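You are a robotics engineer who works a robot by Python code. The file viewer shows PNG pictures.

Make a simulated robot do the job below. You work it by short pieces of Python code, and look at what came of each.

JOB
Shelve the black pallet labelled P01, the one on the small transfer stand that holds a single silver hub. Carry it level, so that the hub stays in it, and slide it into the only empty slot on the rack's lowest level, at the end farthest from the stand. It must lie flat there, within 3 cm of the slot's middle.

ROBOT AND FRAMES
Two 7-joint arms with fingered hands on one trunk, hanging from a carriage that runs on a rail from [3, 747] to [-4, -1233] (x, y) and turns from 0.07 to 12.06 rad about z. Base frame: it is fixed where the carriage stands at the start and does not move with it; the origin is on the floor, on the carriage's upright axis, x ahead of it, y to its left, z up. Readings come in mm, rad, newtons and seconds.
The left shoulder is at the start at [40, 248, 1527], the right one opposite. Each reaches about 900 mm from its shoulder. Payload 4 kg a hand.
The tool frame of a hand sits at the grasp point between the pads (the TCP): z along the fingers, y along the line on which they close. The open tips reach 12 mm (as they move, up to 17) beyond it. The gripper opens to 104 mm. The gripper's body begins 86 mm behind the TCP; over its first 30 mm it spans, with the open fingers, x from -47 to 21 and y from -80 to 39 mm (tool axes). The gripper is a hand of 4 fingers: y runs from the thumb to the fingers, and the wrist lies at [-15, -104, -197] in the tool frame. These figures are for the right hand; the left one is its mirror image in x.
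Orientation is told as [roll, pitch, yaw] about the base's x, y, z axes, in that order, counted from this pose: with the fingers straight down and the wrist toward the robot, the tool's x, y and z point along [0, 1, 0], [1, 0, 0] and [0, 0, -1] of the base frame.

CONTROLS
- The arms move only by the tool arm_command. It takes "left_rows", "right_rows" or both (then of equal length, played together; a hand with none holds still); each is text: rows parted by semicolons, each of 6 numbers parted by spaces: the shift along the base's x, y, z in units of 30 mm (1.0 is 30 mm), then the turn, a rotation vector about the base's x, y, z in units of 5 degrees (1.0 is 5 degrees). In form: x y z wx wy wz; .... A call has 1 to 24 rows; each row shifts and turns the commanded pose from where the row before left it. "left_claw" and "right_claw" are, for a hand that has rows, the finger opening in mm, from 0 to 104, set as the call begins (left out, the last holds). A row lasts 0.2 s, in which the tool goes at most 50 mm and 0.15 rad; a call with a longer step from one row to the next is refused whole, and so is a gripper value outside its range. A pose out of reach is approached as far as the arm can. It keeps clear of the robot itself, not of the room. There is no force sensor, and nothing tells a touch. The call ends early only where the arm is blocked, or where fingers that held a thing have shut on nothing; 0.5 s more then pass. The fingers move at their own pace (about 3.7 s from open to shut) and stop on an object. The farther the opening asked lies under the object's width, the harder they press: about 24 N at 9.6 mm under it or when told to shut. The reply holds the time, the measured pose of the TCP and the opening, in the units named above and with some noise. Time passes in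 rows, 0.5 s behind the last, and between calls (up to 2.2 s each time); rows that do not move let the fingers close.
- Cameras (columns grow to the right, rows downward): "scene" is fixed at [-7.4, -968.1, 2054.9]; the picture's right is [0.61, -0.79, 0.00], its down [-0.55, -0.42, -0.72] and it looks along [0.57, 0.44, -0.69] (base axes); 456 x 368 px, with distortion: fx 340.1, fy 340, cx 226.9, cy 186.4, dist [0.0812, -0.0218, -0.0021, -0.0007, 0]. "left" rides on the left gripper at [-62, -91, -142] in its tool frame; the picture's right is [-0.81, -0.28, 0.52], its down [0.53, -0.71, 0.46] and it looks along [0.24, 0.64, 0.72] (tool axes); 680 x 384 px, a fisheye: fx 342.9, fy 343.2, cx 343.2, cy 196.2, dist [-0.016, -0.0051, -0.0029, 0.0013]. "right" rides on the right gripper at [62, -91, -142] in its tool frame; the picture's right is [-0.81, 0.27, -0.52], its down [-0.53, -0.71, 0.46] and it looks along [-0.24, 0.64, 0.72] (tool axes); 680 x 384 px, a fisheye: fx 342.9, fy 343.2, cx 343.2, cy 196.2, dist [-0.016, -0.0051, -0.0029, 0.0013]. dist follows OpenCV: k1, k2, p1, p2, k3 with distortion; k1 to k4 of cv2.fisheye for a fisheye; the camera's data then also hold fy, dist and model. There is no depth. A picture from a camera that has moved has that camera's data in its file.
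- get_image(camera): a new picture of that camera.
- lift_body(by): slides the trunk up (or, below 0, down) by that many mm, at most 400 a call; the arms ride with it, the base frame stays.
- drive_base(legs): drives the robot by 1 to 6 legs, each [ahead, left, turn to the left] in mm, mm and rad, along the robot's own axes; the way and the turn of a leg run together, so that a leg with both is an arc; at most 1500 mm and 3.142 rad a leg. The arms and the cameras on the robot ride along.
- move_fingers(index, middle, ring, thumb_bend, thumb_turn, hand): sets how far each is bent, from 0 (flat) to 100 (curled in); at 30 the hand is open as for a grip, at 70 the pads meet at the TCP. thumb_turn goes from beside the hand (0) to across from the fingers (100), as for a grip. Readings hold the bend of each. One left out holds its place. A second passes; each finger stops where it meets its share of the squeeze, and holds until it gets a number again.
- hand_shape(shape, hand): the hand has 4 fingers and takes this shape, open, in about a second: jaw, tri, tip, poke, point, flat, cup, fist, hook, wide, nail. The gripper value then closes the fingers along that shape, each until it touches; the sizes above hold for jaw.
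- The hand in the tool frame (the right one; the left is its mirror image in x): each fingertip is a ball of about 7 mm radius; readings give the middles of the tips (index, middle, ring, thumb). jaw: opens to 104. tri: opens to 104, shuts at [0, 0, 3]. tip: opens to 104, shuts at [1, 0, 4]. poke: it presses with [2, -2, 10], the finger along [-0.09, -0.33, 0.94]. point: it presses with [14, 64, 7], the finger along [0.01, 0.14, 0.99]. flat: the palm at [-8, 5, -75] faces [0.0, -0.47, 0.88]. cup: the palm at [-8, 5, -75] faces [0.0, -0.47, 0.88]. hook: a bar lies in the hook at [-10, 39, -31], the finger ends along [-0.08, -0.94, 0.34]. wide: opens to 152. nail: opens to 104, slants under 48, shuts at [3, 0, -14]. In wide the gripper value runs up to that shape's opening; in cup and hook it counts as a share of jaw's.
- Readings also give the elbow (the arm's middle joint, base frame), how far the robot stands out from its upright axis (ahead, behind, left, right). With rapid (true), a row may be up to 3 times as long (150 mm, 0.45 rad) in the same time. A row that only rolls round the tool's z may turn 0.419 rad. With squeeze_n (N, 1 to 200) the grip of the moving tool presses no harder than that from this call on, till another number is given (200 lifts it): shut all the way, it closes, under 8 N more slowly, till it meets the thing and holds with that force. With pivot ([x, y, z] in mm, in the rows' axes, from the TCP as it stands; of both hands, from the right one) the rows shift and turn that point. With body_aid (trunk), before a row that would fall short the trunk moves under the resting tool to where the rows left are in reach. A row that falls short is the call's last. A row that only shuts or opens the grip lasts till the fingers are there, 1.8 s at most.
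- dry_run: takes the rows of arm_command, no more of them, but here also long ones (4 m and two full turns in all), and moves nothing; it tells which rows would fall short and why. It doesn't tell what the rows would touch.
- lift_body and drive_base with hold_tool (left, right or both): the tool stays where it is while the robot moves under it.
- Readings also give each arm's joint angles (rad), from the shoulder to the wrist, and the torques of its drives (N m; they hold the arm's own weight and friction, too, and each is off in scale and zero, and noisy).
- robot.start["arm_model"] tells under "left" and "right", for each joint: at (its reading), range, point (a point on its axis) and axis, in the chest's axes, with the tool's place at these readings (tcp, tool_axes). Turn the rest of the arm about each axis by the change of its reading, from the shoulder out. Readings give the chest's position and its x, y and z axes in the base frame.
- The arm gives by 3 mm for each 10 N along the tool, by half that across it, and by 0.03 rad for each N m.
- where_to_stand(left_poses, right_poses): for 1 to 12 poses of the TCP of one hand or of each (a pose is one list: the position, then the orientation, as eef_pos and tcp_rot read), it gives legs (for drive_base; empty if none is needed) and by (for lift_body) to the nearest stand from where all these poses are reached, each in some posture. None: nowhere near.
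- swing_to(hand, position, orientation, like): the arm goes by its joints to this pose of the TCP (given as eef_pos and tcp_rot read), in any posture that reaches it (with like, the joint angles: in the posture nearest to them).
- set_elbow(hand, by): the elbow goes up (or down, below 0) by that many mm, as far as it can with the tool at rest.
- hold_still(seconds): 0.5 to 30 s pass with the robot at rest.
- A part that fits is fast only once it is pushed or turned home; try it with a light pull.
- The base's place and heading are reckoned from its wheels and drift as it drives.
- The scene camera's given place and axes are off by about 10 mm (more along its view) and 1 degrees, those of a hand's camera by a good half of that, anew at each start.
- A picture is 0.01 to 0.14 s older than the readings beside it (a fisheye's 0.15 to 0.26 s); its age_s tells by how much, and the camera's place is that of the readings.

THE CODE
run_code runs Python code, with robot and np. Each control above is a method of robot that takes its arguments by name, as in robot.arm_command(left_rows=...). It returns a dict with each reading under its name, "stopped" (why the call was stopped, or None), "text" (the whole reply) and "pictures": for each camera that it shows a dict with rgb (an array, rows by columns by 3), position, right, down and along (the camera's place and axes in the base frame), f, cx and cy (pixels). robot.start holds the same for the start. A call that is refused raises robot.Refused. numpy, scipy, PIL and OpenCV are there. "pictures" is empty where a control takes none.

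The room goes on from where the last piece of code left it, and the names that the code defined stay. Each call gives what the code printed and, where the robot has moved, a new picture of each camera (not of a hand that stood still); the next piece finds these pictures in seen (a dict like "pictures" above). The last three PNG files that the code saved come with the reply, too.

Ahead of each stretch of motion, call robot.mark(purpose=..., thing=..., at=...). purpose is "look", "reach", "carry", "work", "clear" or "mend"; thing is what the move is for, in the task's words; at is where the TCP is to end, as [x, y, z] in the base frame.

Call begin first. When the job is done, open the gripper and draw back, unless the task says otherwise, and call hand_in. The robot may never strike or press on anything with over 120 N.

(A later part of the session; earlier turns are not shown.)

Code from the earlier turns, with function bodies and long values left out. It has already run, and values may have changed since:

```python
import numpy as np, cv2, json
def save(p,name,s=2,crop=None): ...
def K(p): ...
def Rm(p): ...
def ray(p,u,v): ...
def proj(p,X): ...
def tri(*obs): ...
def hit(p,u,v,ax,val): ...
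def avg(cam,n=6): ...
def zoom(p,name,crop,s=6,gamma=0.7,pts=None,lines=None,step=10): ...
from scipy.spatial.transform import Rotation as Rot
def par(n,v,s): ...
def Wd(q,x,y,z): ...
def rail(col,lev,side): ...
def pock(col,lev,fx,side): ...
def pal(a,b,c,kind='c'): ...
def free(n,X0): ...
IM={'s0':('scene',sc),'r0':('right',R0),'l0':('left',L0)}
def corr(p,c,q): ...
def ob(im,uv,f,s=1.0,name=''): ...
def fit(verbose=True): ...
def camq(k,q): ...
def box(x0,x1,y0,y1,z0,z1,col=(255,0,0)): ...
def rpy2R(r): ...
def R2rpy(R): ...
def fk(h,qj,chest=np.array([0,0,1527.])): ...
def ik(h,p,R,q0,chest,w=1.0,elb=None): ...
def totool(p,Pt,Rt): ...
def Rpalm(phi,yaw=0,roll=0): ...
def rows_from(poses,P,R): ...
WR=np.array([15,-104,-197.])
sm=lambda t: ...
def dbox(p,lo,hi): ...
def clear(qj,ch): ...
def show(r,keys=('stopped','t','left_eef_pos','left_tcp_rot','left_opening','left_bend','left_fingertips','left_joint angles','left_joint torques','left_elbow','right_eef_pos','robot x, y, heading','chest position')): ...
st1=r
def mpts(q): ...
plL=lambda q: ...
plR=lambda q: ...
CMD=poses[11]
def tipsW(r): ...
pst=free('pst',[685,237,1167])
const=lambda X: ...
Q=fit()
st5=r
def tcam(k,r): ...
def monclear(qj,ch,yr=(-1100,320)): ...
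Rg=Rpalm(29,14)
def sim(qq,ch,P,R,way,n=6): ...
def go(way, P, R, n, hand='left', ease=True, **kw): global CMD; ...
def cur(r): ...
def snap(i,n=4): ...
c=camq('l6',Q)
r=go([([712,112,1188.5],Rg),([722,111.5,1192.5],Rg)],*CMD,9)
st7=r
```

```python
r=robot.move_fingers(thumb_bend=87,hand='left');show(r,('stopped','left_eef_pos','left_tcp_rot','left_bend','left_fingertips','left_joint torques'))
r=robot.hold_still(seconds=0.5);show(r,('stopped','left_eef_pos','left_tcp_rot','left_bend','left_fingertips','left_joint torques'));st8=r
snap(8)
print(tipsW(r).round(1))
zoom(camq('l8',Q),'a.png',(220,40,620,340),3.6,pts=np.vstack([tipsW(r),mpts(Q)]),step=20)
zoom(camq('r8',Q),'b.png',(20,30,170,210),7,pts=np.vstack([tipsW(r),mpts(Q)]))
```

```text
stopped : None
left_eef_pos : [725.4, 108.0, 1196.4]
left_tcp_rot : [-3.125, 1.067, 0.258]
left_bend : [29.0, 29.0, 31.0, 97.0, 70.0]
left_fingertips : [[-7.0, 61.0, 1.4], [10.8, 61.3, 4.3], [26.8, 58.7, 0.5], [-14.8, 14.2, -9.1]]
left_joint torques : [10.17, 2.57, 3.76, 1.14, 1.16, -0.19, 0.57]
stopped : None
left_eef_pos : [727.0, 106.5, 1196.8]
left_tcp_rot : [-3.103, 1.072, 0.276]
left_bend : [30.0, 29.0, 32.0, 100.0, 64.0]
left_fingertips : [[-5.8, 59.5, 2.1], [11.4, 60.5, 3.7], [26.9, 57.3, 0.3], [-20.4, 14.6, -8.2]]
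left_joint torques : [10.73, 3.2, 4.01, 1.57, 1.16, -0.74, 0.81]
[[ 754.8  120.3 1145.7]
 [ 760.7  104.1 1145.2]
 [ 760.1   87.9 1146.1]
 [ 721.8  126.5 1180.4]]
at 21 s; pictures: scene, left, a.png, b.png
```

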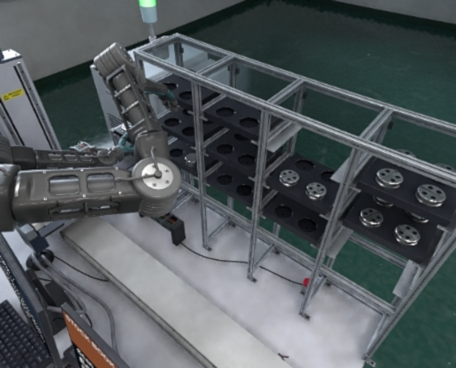

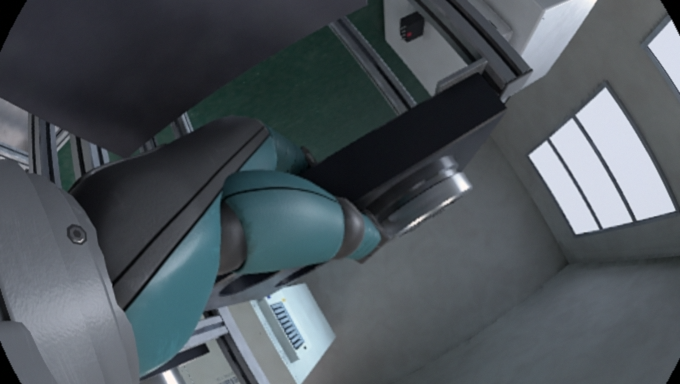

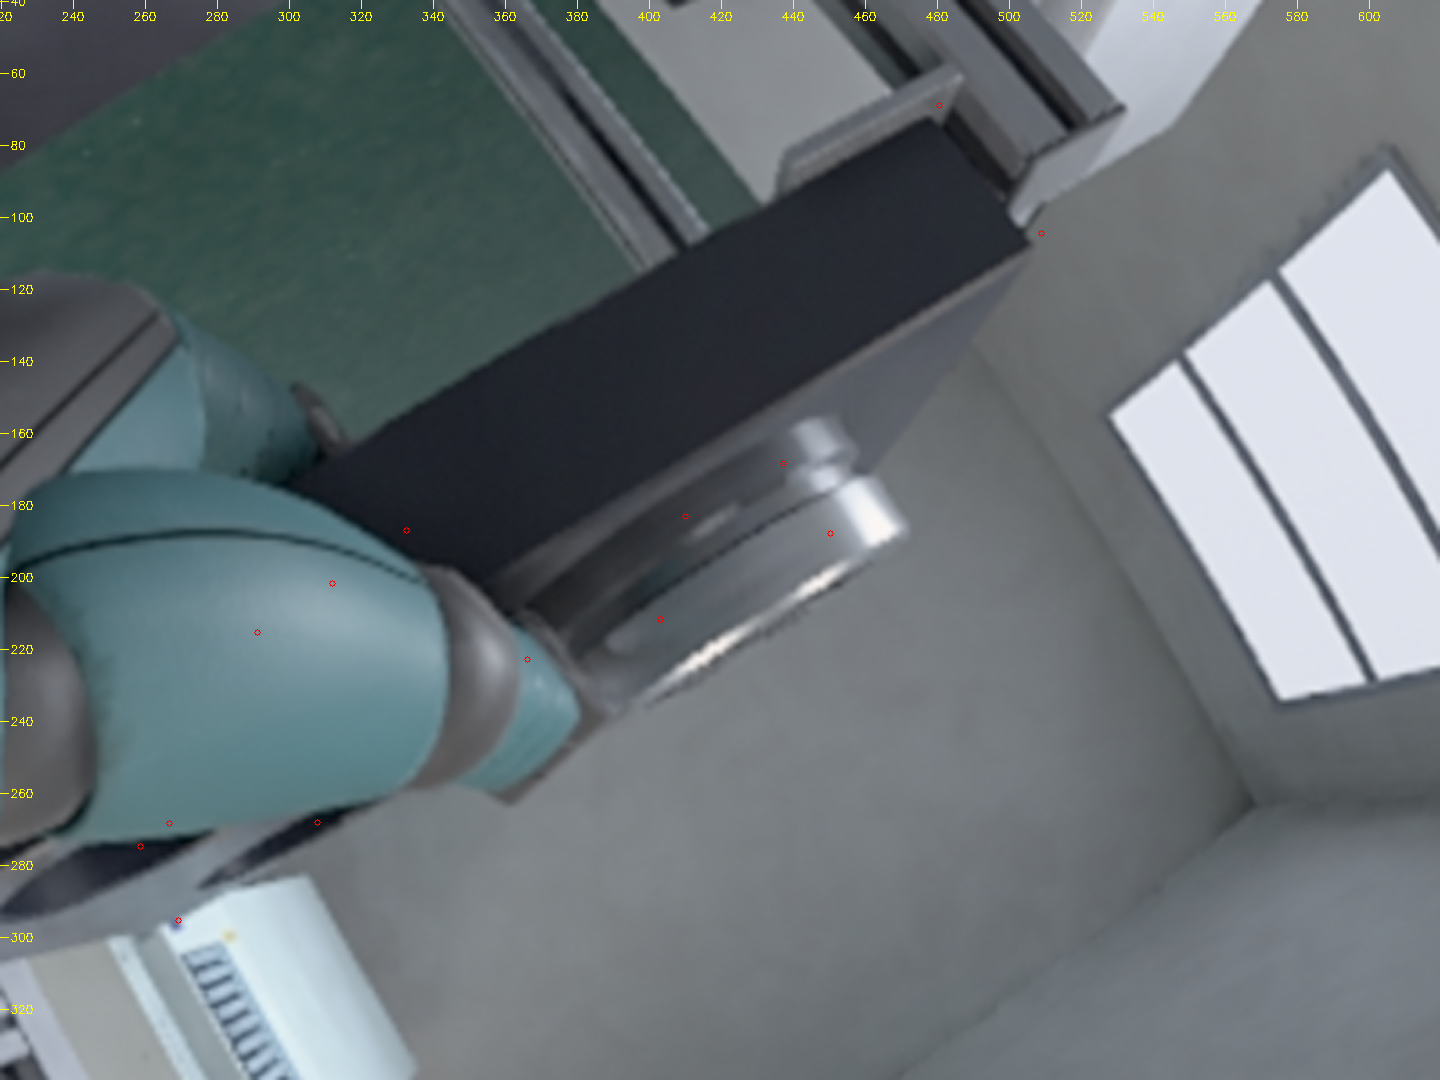

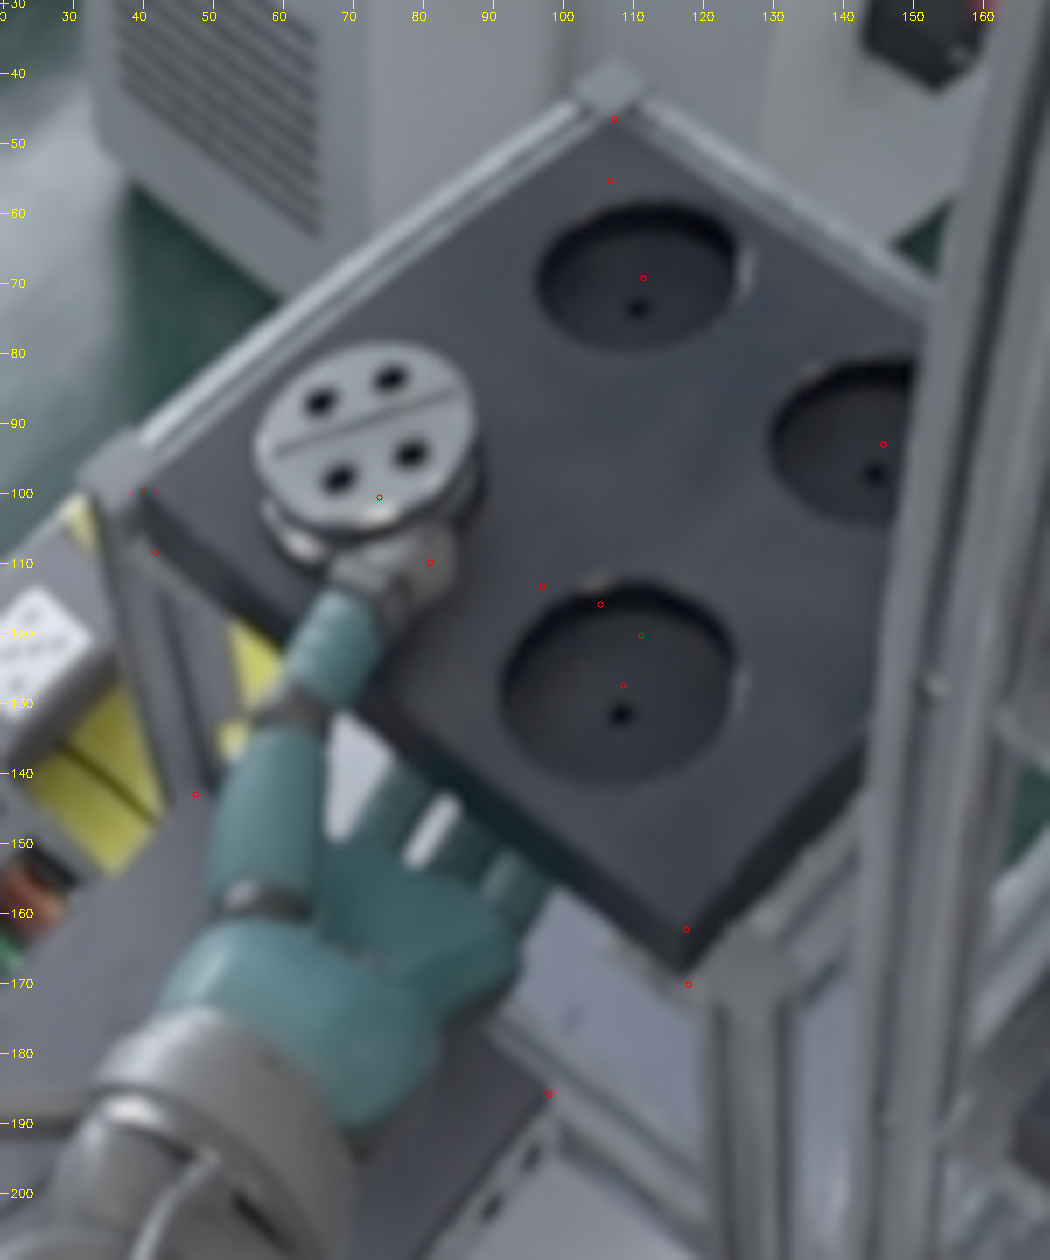

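```python
r7t,l7t=tcam('r7',st7),tcam('l7',st7)
print('thumb MCP 62',tri((r7t,65.5,134.5),(l7t,320,306)),'IP',tri((r7t,74.5,113),(l7t,356,305)),'IP pin',hit(l7t,368,302,0,-12))
o,d1=ray(l7t,329,283);o,d2=ray(l7t,318,332);print('MCP ang size',np.arccos(d1@d2))
o,d1=ray(l7t,347,285);o,d2=ray(l7t,345,329);print('prox ang size',np.arccos(d1@d2))
print('stand crossbar',[hit(camq('r4',Q),u,v,0,x) for u,v,x in [(75,158,705),(110,186,705)]],[hit(camq('l1',Q),u,v,0,x) for u,v,x in [(320,68,705),(322,75,685)]])
# back of the hand: silhouette in the hand camera
for uv in [(262,122),(250,117),(230,116),(200,123),(160,143)]: print(uv,hit(l7t,*uv,0,-15),hit(l7t,*uv,0,-5))
print('back of hand, scene',[hit(tcam('s1',st1),u,v,0,15) for u,v in [(50,169),(60,171),(70,172),(76,174),(82,177)]])
for phi in (14,18,22):
    R=Rpalm(phi,22);print(phi,(np.array([[0,-8,3],[-6,31,5],[11,31,6.5],[27.5,30,2.5],[11,41,-62],[11,30,-80],WR])@R.T).round(1).tolist())
```

```text
thumb MCP 62 (array([ -5.3, -35.9, -48.9]), [2.5, 2.5]) IP (array([ -6.4, -28. , -15.9]), [0.1, 0.1]) IP pin [-12.  -29.1 -15.3]
MCP ang size 0.1471624927872783
prox ang size 0.1290238017302736
stand crossbar [array([ 705. ,  147.4, 1040.2]), array([ 705. ,   48.2, 1038.7])] [array([ 705. ,   27.6, 1044.5]), array([ 685. ,   29.8, 1043.9])]
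(262, 122) [-15.   40.4 -73.6] [ -5.   67.3 -59.1]
(250, 117) [-15.   35.3 -81.9] [ -5.   61.1 -69.1]
(230, 116) [-15.   22.5 -94. ] [ -5.   45.6 -83.8]
(200, 123) [ -15.     3.3 -107.6] [  -5.    22.4 -100.2]
(160, 143) [ -15.   -18.1 -119.7] [  -5.    -3.5 -114.8]
back of hand, scene [array([  15. ,  -16.9, -133.8]), array([  15. ,   10.4, -106.2]), array([ 15. ,  40.8, -80.7]), array([ 15.,  58., -59.]), array([ 15. ,  74.6, -32.1])]
14 [[0.9, 0.4, 8.5], [9.2, 10.2, -28.9], [16.9, -5.0, -28.5], [19.3, -21.9, -28.5], [-42.5, -29.0, -54.8], [-61.1, -36.6, -48.5], [-194.9, -94.9, 53.3]]
18 [[0.4, 0.1, 8.5], [11.0, 10.9, -27.9], [18.7, -4.3, -27.5], [21.1, -21.1, -27.8], [-38.8, -27.5, -58.2], [-57.8, -35.2, -53.3], [-197.9, -96.1, 38.0]]
22 [[-0.2, -0.1, 8.5], [12.8, 11.6, -26.9], [20.5, -3.6, -26.3], [22.9, -20.4, -26.9], [-34.9, -26.0, -61.2], [-54.2, -33.8, -57.8], [-199.9, -96.9, 22.6]]
at 21 s; pictures: none, as the robot has not moved
```

```python
robot.mark(purpose='mend',thing='grip on pallet P01: thumb opposite the fingers',at=[722,113,1173])
r=robot.move_fingers(thumb_bend=70,thumb_turn=100,hand='left');show(r,('stopped','left_eef_pos','left_tcp_rot','left_bend','left_fingertips','left_joint torques'))
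r=robot.hold_still(seconds=0.5);show(r);st9=r
snap(9)
print(tipsW(r).round(1))
zoom(camq('l9',Q),'a.png',(220,40,620,340),3.6,pts=np.vstack([tipsW(r),mpts(Q)]),step=20)
zoom(camq('r9',Q),'b.png',(20,30,170,210),7,pts=np.vstack([tipsW(r),mpts(Q)]))
sim(np.array(r['left_joint angles']),np.array(r['chest position']),*cur(r),[([722,113,1173],Rpalm(21,22)),([722,113,1215],Rpalm(21,22))])
```

```text
stopped : None
left_eef_pos : [723.5, 113.0, 1191.2]
left_tcp_rot : [-3.139, 1.064, 0.246]
left_bend : [30.0, 30.0, 32.0, 73.0, 80.0]
left_fingertips : [[-6.7, 58.5, 3.6], [11.0, 58.5, 4.2], [28.1, 57.0, -0.4], [-33.3, -11.3, 1.2]]
left_joint torques : [15.84, -0.54, 1.99, 6.4, -0.66, -0.56, -0.07]
stopped : None
t : 22.7
left_eef_pos : [723.7, 113.2, 1191.5]
left_tcp_rot : [-3.138, 1.064, 0.249]
left_opening : 58.0
left_bend : [29.0, 30.0, 32.0, 70.0, 84.0]
left_fingertips : [[-6.1, 59.5, 1.8], [11.0, 58.5, 4.2], [28.1, 57.0, -0.4], [-27.3, -9.7, 1.0]]
left_joint angles : [0.499, 0.086, -0.6, 0.724, -1.573, -0.639, -1.021]
left_joint torques : [15.22, -1.0, 1.92, 6.26, -0.56, -0.47, -0.06]
left_elbow : [217.8, 136.9, 1363.5]
right_eef_pos : [571.4, -243.0, 1490.9]
robot x, y, heading : [-1.7, -120.2, -0.002]
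chest position : [-0.4, -119.6, 1636.3]
[[ 751.7  126.6 1140.4]
 [ 757.5  110.4 1142.4]
 [ 757.    92.7 1141.4]
 [ 713.3  138.7 1200.5]]
[ 722.  113. 1173.] [ 0.53 -0.02 -0.47  0.65 -1.41 -0.68 -1.24] 0.0 [ 227.  108. 1371.] mon 130 (9, 'kn2') (88, 'fa0.0')
[ 722.  113. 1215.] [ 0.44 -0.   -0.39  0.92 -1.26 -0.68 -1.53] 0.0 [ 203.  116. 1355.] mon 111 (51, 'kn2') (86, 'fa0.1')
at 23 s; pictures: scene, left, a.png, b.png
```

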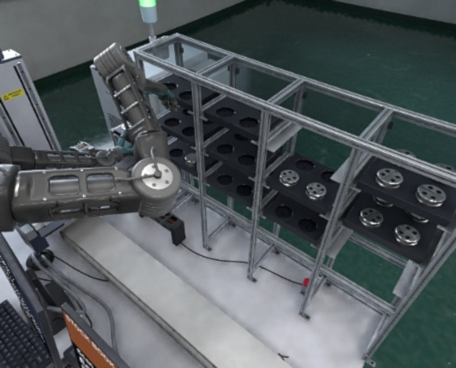

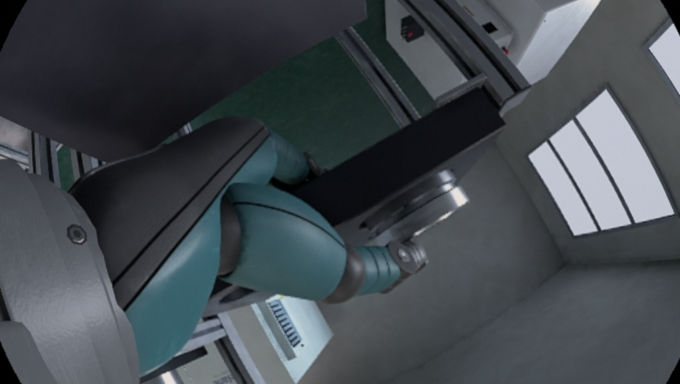

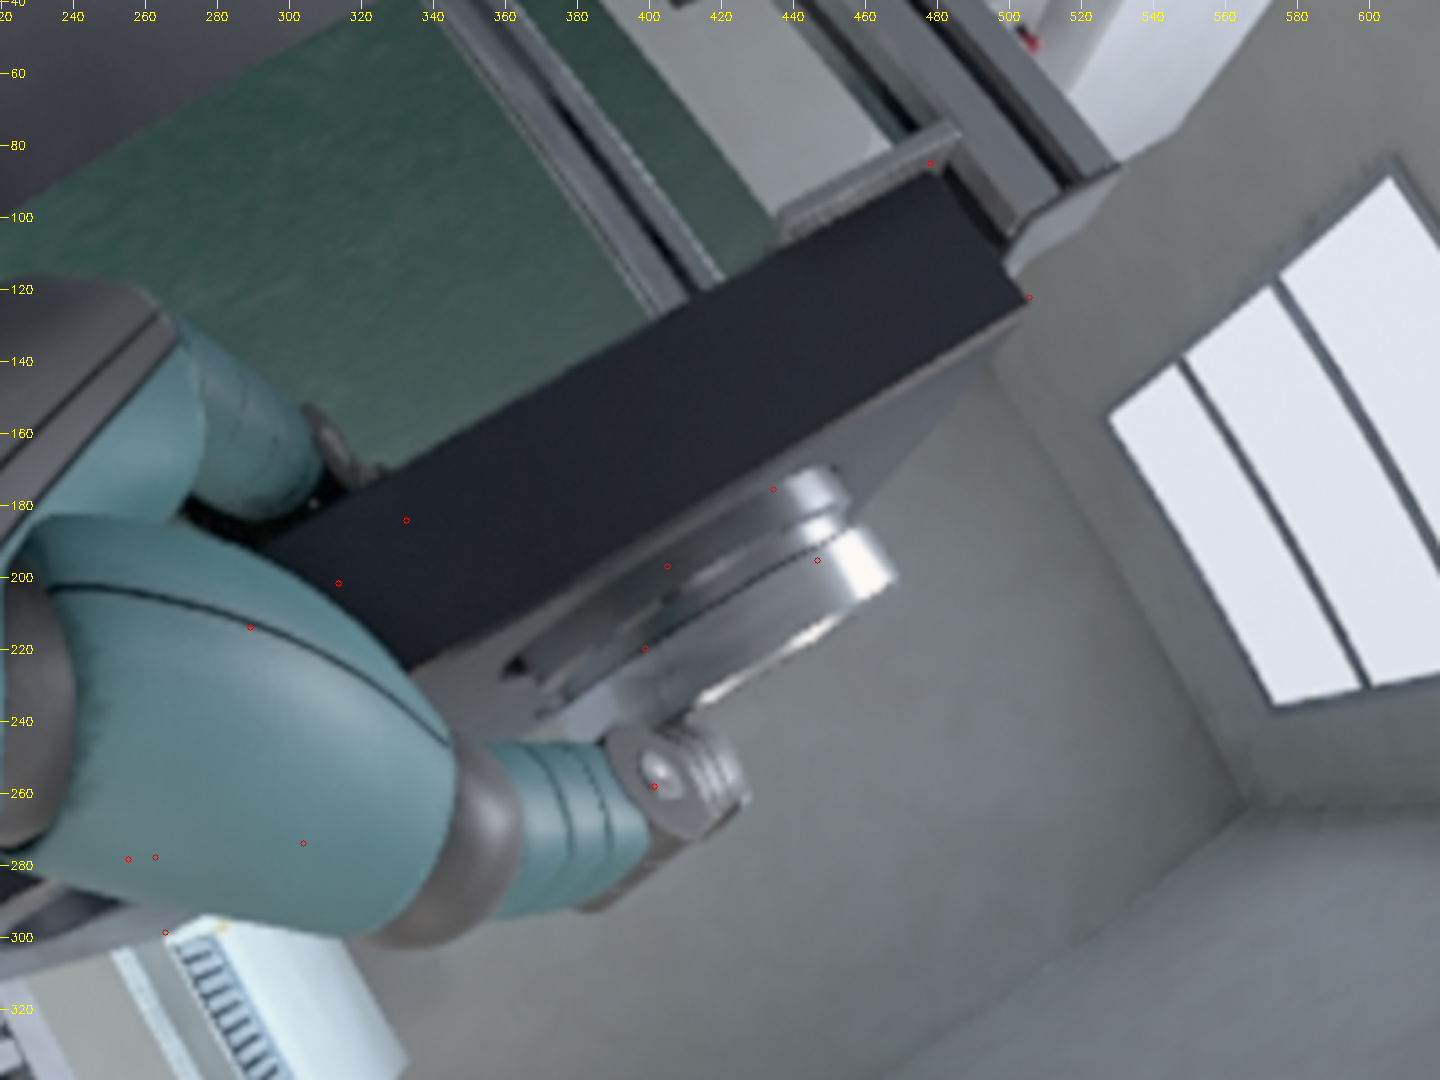

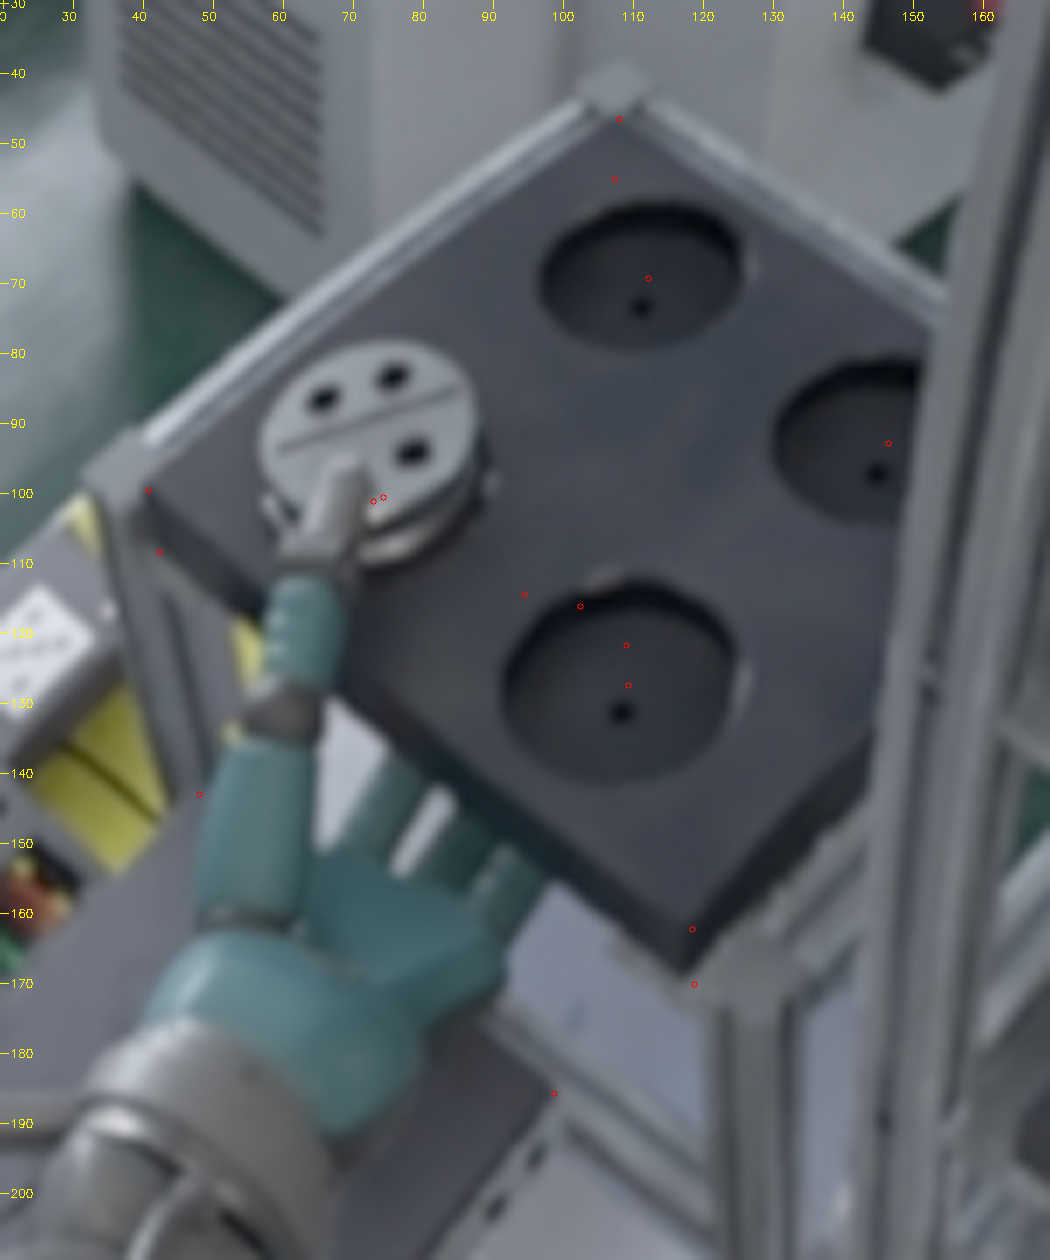

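```python
last=None
for i in range(4):
    r=robot.hold_still(seconds=1.0);print(r['t'],r['left_bend'],r['left_fingertips'])
    t=np.array(r['left_fingertips'][3])
    if r['left_bend'][4]>=98 or (last is not None and np.linalg.norm(t-last)<1): break
    last=t
st9=r;print(tipsW(r).round(1))
```

```text
23.7 [31.0, 30.0, 32.0, 72.0, 90.0] [[-6.6, 57.0, 3.0], [11.0, 58.5, 4.2], [28.1, 57.0, -0.4], [-20.6, -9.3, 1.7]]
24.7 [31.0, 30.0, 32.0, 72.0, 90.0] [[-6.6, 57.0, 3.0], [11.0, 58.5, 4.2], [28.1, 57.0, -0.4], [-20.6, -9.3, 1.7]]
[[ 751.   126.8 1142.5]
 [ 757.   110.1 1141.7]
 [ 756.5   92.4 1140.8]
 [ 715.5  132.3 1200. ]]
at 25 s; pictures: scene, left
```

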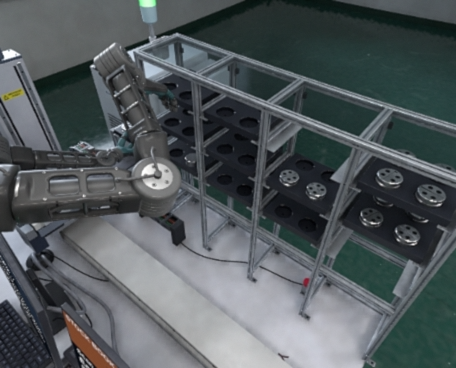

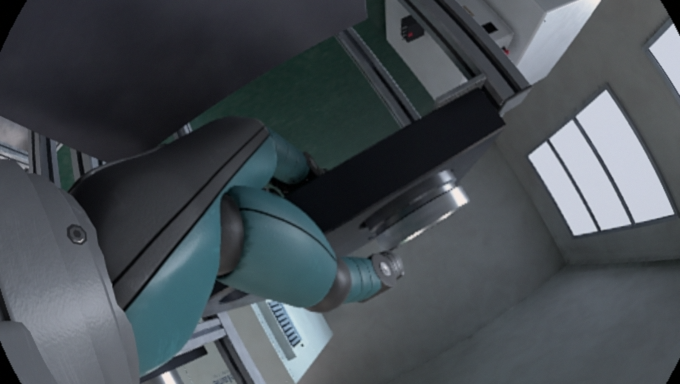

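```python
r=robot.move_fingers(thumb_bend=70,thumb_turn=100,hand='left');print(r['t'],r['left_bend'],r['left_fingertips'])
r=robot.hold_still(seconds=0.5);print(r['t'],r['left_bend'],r['left_fingertips'])
st9=r;print(tipsW(r).round(1));print(r['text'])
```

```text
25.6 [31.0, 30.0, 32.0, 71.0, 100.0] [[-6.6, 57.0, 3.0], [11.0, 58.5, 4.2], [28.1, 57.0, -0.4], [0.3, -7.4, 3.5]]
26.1 [31.0, 30.0, 32.0, 71.0, 100.0] [[-6.6, 57.0, 3.0], [11.0, 58.5, 4.2], [28.1, 57.0, -0.4], [0.3, -7.4, 3.5]]
[[ 751.   126.8 1142.5]
 [ 757.   110.1 1141.7]
 [ 756.5   92.4 1140.8]
 [ 723.   112.6 1199.2]]
t: 26.1
left_eef_pos: [723.4, 113.0, 1191.0]
left_tcp_rot: [-3.137, 1.068, 0.247]
left_opening: 50.3
left_shape: fingers
left_bend: [31.0, 30.0, 32.0, 71.0, 100.0]
left_fingertips: [[-6.6, 57.0, 3.0], [11.0, 58.5, 4.2], [28.1, 57.0, -0.4], [0.3, -7.4, 3.5]]
left_joint angles: [0.499, 0.086, -0.6, 0.723, -1.573, -0.639, -1.019]
left_joint torques: [16.0, -0.82, 1.91, 6.52, -0.69, -0.56, -0.09]
left_elbow: [217.8, 136.9, 1363.5]
right_eef_pos: [571.4, -243.1, 1490.8]
right_tcp_rot: [0.001, 0.0, 0.0]
right_opening: 103.7
right_shape: jaw
right_bend: [30.0, 30.0, 30.0, 30.0, 97.0]
right_fingertips: [[5.3, 57.7, 3.0], [-10.7, 59.0, 3.3], [-28.0, 59.1, -0.2], [-0.5, -58.9, 2.0]]
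right_joint angles: [1.264, 0.658, -1.068, 1.895, -2.295, 1.627, -2.117]
right_joint torques: [17.62, 0.4, 9.17, 1.7, -0.54, -0.25, 0.04]
right_elbow: [305.2, -547.6, 1566.3]
trunk travel left (down, up): [-757.0, 6.0]
robot x, y, heading: [-1.7, -120.2, -0.002]
stands out: [768.0, 94.0, 335.0, 502.0]
chest position: [-0.4, -119.6, 1636.2]
chest axes: [[1.0, -0.0023, 0.0], [0.0023, 1.0, 0.0], [0.0, 0.0, 1.0]]
at 26 s; pictures: scene
```

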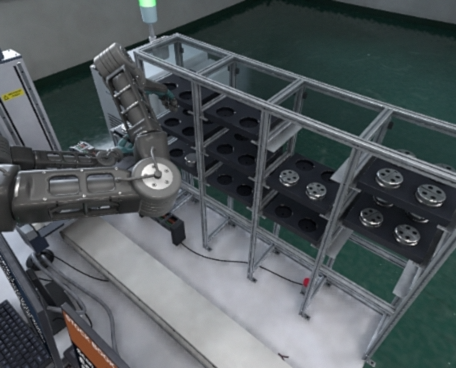

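```python
Rg=Rpalm(21,22)
robot.mark(purpose='reach',thing='black pallet P01, by its front edge',at=[723,115,1172.5])
r=go([([723,115,1172.5],Rg)],*CMD,5);show(r,('stopped','left_eef_pos','left_tcp_rot','left_bend','left_fingertips','left_joint angles','left_joint torques'));st10=r
print(tipsW(r).round(1))
if r['stopped'] is None and abs(r['left_fingertips'][3][0])<4:
    r=robot.move_fingers(index=57,middle=55,ring=55,hand='left');show(r,('stopped','left_eef_pos','left_tcp_rot','left_bend','left_fingertips','left_joint torques'))
    r=robot.hold_still(seconds=0.7);show(r,('stopped','left_eef_pos','left_tcp_rot','left_bend','left_fingertips','left_joint torques'))
st11=r;snap(11)
print(tipsW(r).round(1))
zoom(camq('l11',Q),'a.png',(220,40,620,340),3.6,pts=np.vstack([tipsW(r),mpts(Q)]),step=20)
zoom(camq('r11',Q),'b.png',(20,30,170,210),7,pts=np.vstack([tipsW(r),mpts(Q)]))
```

```text
stopped : None
left_eef_pos : [724.5, 115.0, 1173.8]
left_tcp_rot : [3.135, 1.202, 0.377]
left_bend : [31.0, 30.0, 32.0, 72.0, 100.0]
left_fingertips : [[-6.6, 57.0, 3.0], [11.0, 58.5, 4.2], [28.1, 57.0, -0.4], [-1.1, -7.9, 2.4]]
left_joint angles : [0.531, -0.014, -0.468, 0.653, -1.407, -0.672, -1.243]
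left_joint torques : [14.43, -2.22, 1.12, 5.7, -0.22, 0.01, -0.11]
[[ 743.7  129.7 1121.7]
 [ 751.9  114.  1120.8]
 [ 753.8   96.4 1120.6]
 [ 723.5  115.8 1182. ]]
stopped : None
left_eef_pos : [724.4, 113.5, 1174.1]
left_tcp_rot : [-3.13, 1.204, 0.392]
left_bend : [48.0, 50.0, 53.0, 72.0, 100.0]
left_fingertips : [[-6.0, 34.2, 6.3], [10.9, 31.5, 5.3], [27.8, 29.3, 0.7], [-0.8, -5.8, 2.5]]
left_joint torques : [14.01, -1.81, 1.48, 4.82, 0.05, -0.06, 0.18]
stopped : None
left_eef_pos : [724.3, 113.8, 1173.7]
left_tcp_rot : [-3.126, 1.208, 0.396]
left_bend : [49.0, 50.0, 53.0, 72.0, 100.0]
left_fingertips : [[-6.0, 33.2, 6.3], [10.9, 31.5, 5.3], [28.8, 28.6, 1.8], [-1.6, -7.2, 2.6]]
left_joint torques : [13.66, -1.83, 1.1, 5.36, -0.07, 0.15, 0.11]
[[ 738.4  126.1 1144.9]
 [ 743.3  109.8 1146.1]
 [ 745.9   91.6 1147.4]
 [ 723.6  115.2 1181.4]]
at 30 s; pictures: scene, left, a.png, b.png
```

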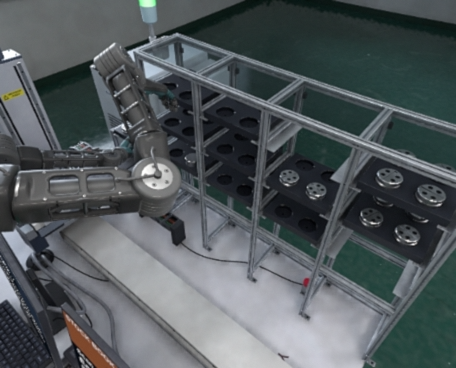

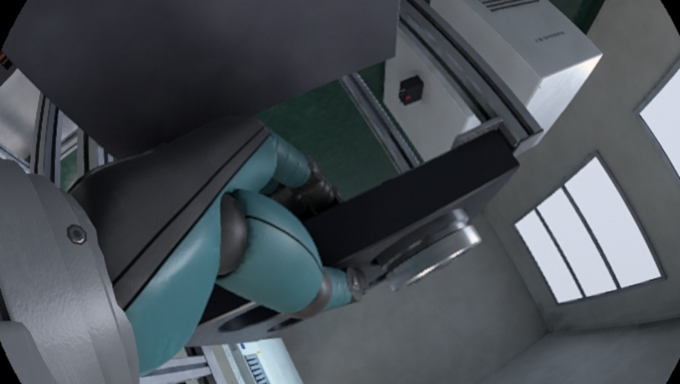

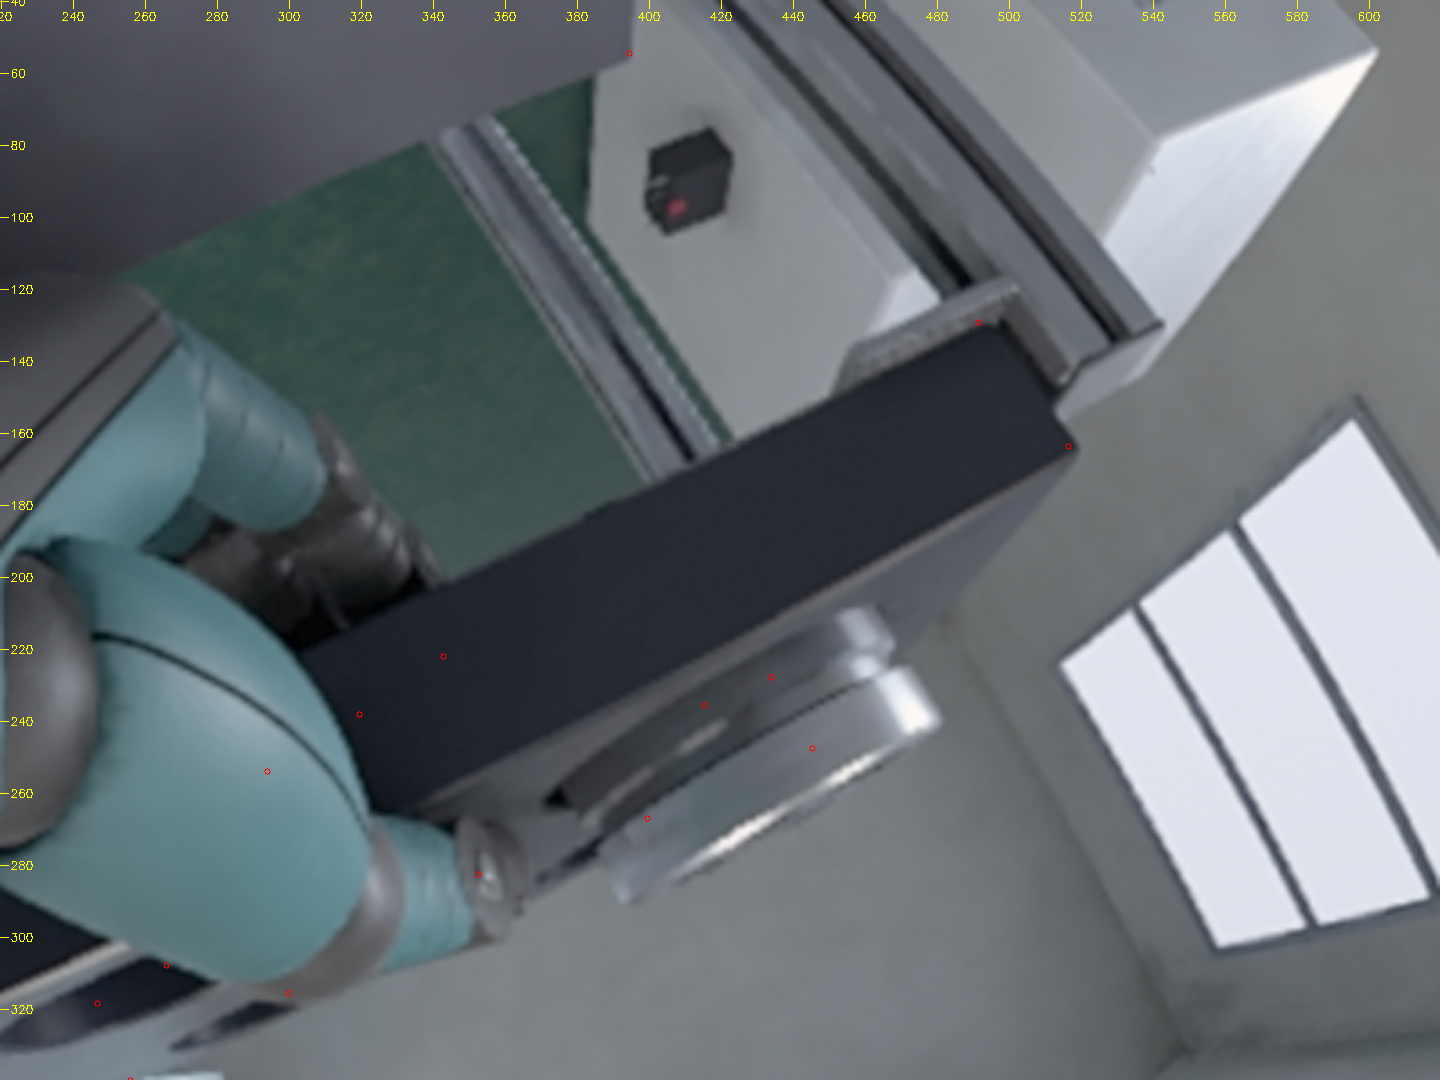

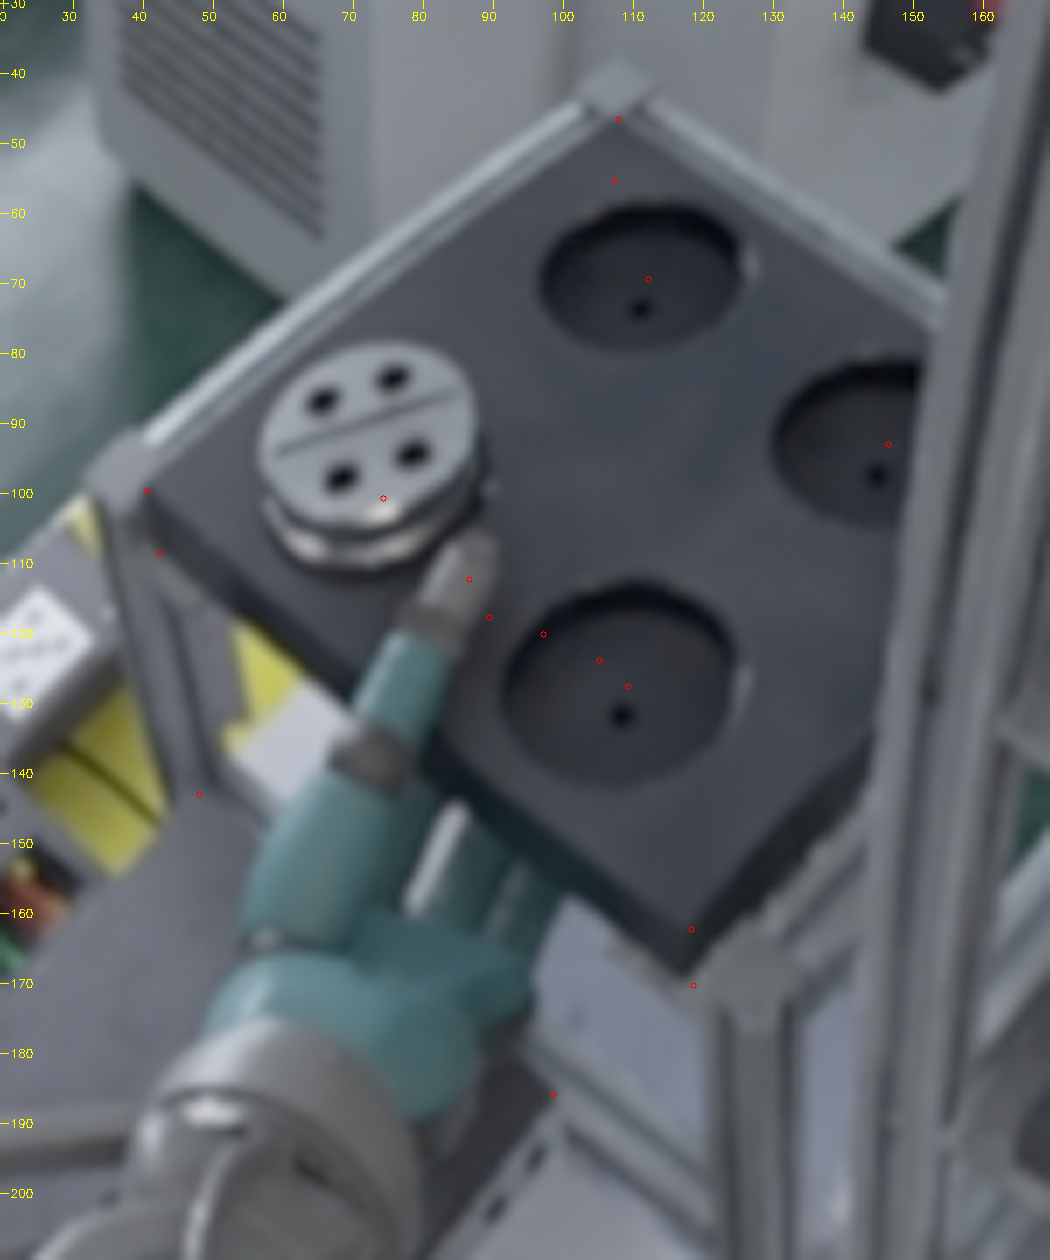

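```python
robot.mark(purpose='carry',thing='black pallet P01 with its hub',at=[515,115,1270])
r=go([([722,115,1182.5],Rg)],*CMD,4);show(r,('stopped','left_eef_pos','left_tcp_rot','left_bend','left_fingertips','left_joint angles','left_joint torques'));st12=r
snap(12)
print(tipsW(r).round(1))
sh=np.array(r['left_eef_pos'])-st11['left_eef_pos']
zoom(camq('l12',Q),'a.png',(220,40,620,340),3.6,pts=np.vstack([tipsW(r),mpts(Q)+sh]),step=20)
zoom(camq('r12',Q),'b.png',(20,30,170,210),7,pts=np.vstack([tipsW(r),mpts(Q)+sh]))
```

```text
stopped : None
left_eef_pos : [721.2, 116.0, 1178.8]
left_tcp_rot : [-3.127, 1.214, 0.395]
left_bend : [50.0, 52.0, 55.0, 66.0, 100.0]
left_fingertips : [[-5.8, 32.1, 5.7], [10.6, 29.9, 5.0], [26.9, 28.6, 0.2], [0.1, -12.5, 2.9]]
left_joint angles : [0.496, -0.005, -0.44, 0.737, -1.358, -0.668, -1.339]
left_joint torques : [22.61, -1.96, 1.27, 12.35, -2.06, -0.76, -0.02]
[[ 734.4  127.7 1150.7]
 [ 739.1  111.9 1152.5]
 [ 740.6   94.9 1151.9]
 [ 719.7  115.2 1191.5]]
at 31 s; pictures: scene, left, a.png, b.png
```

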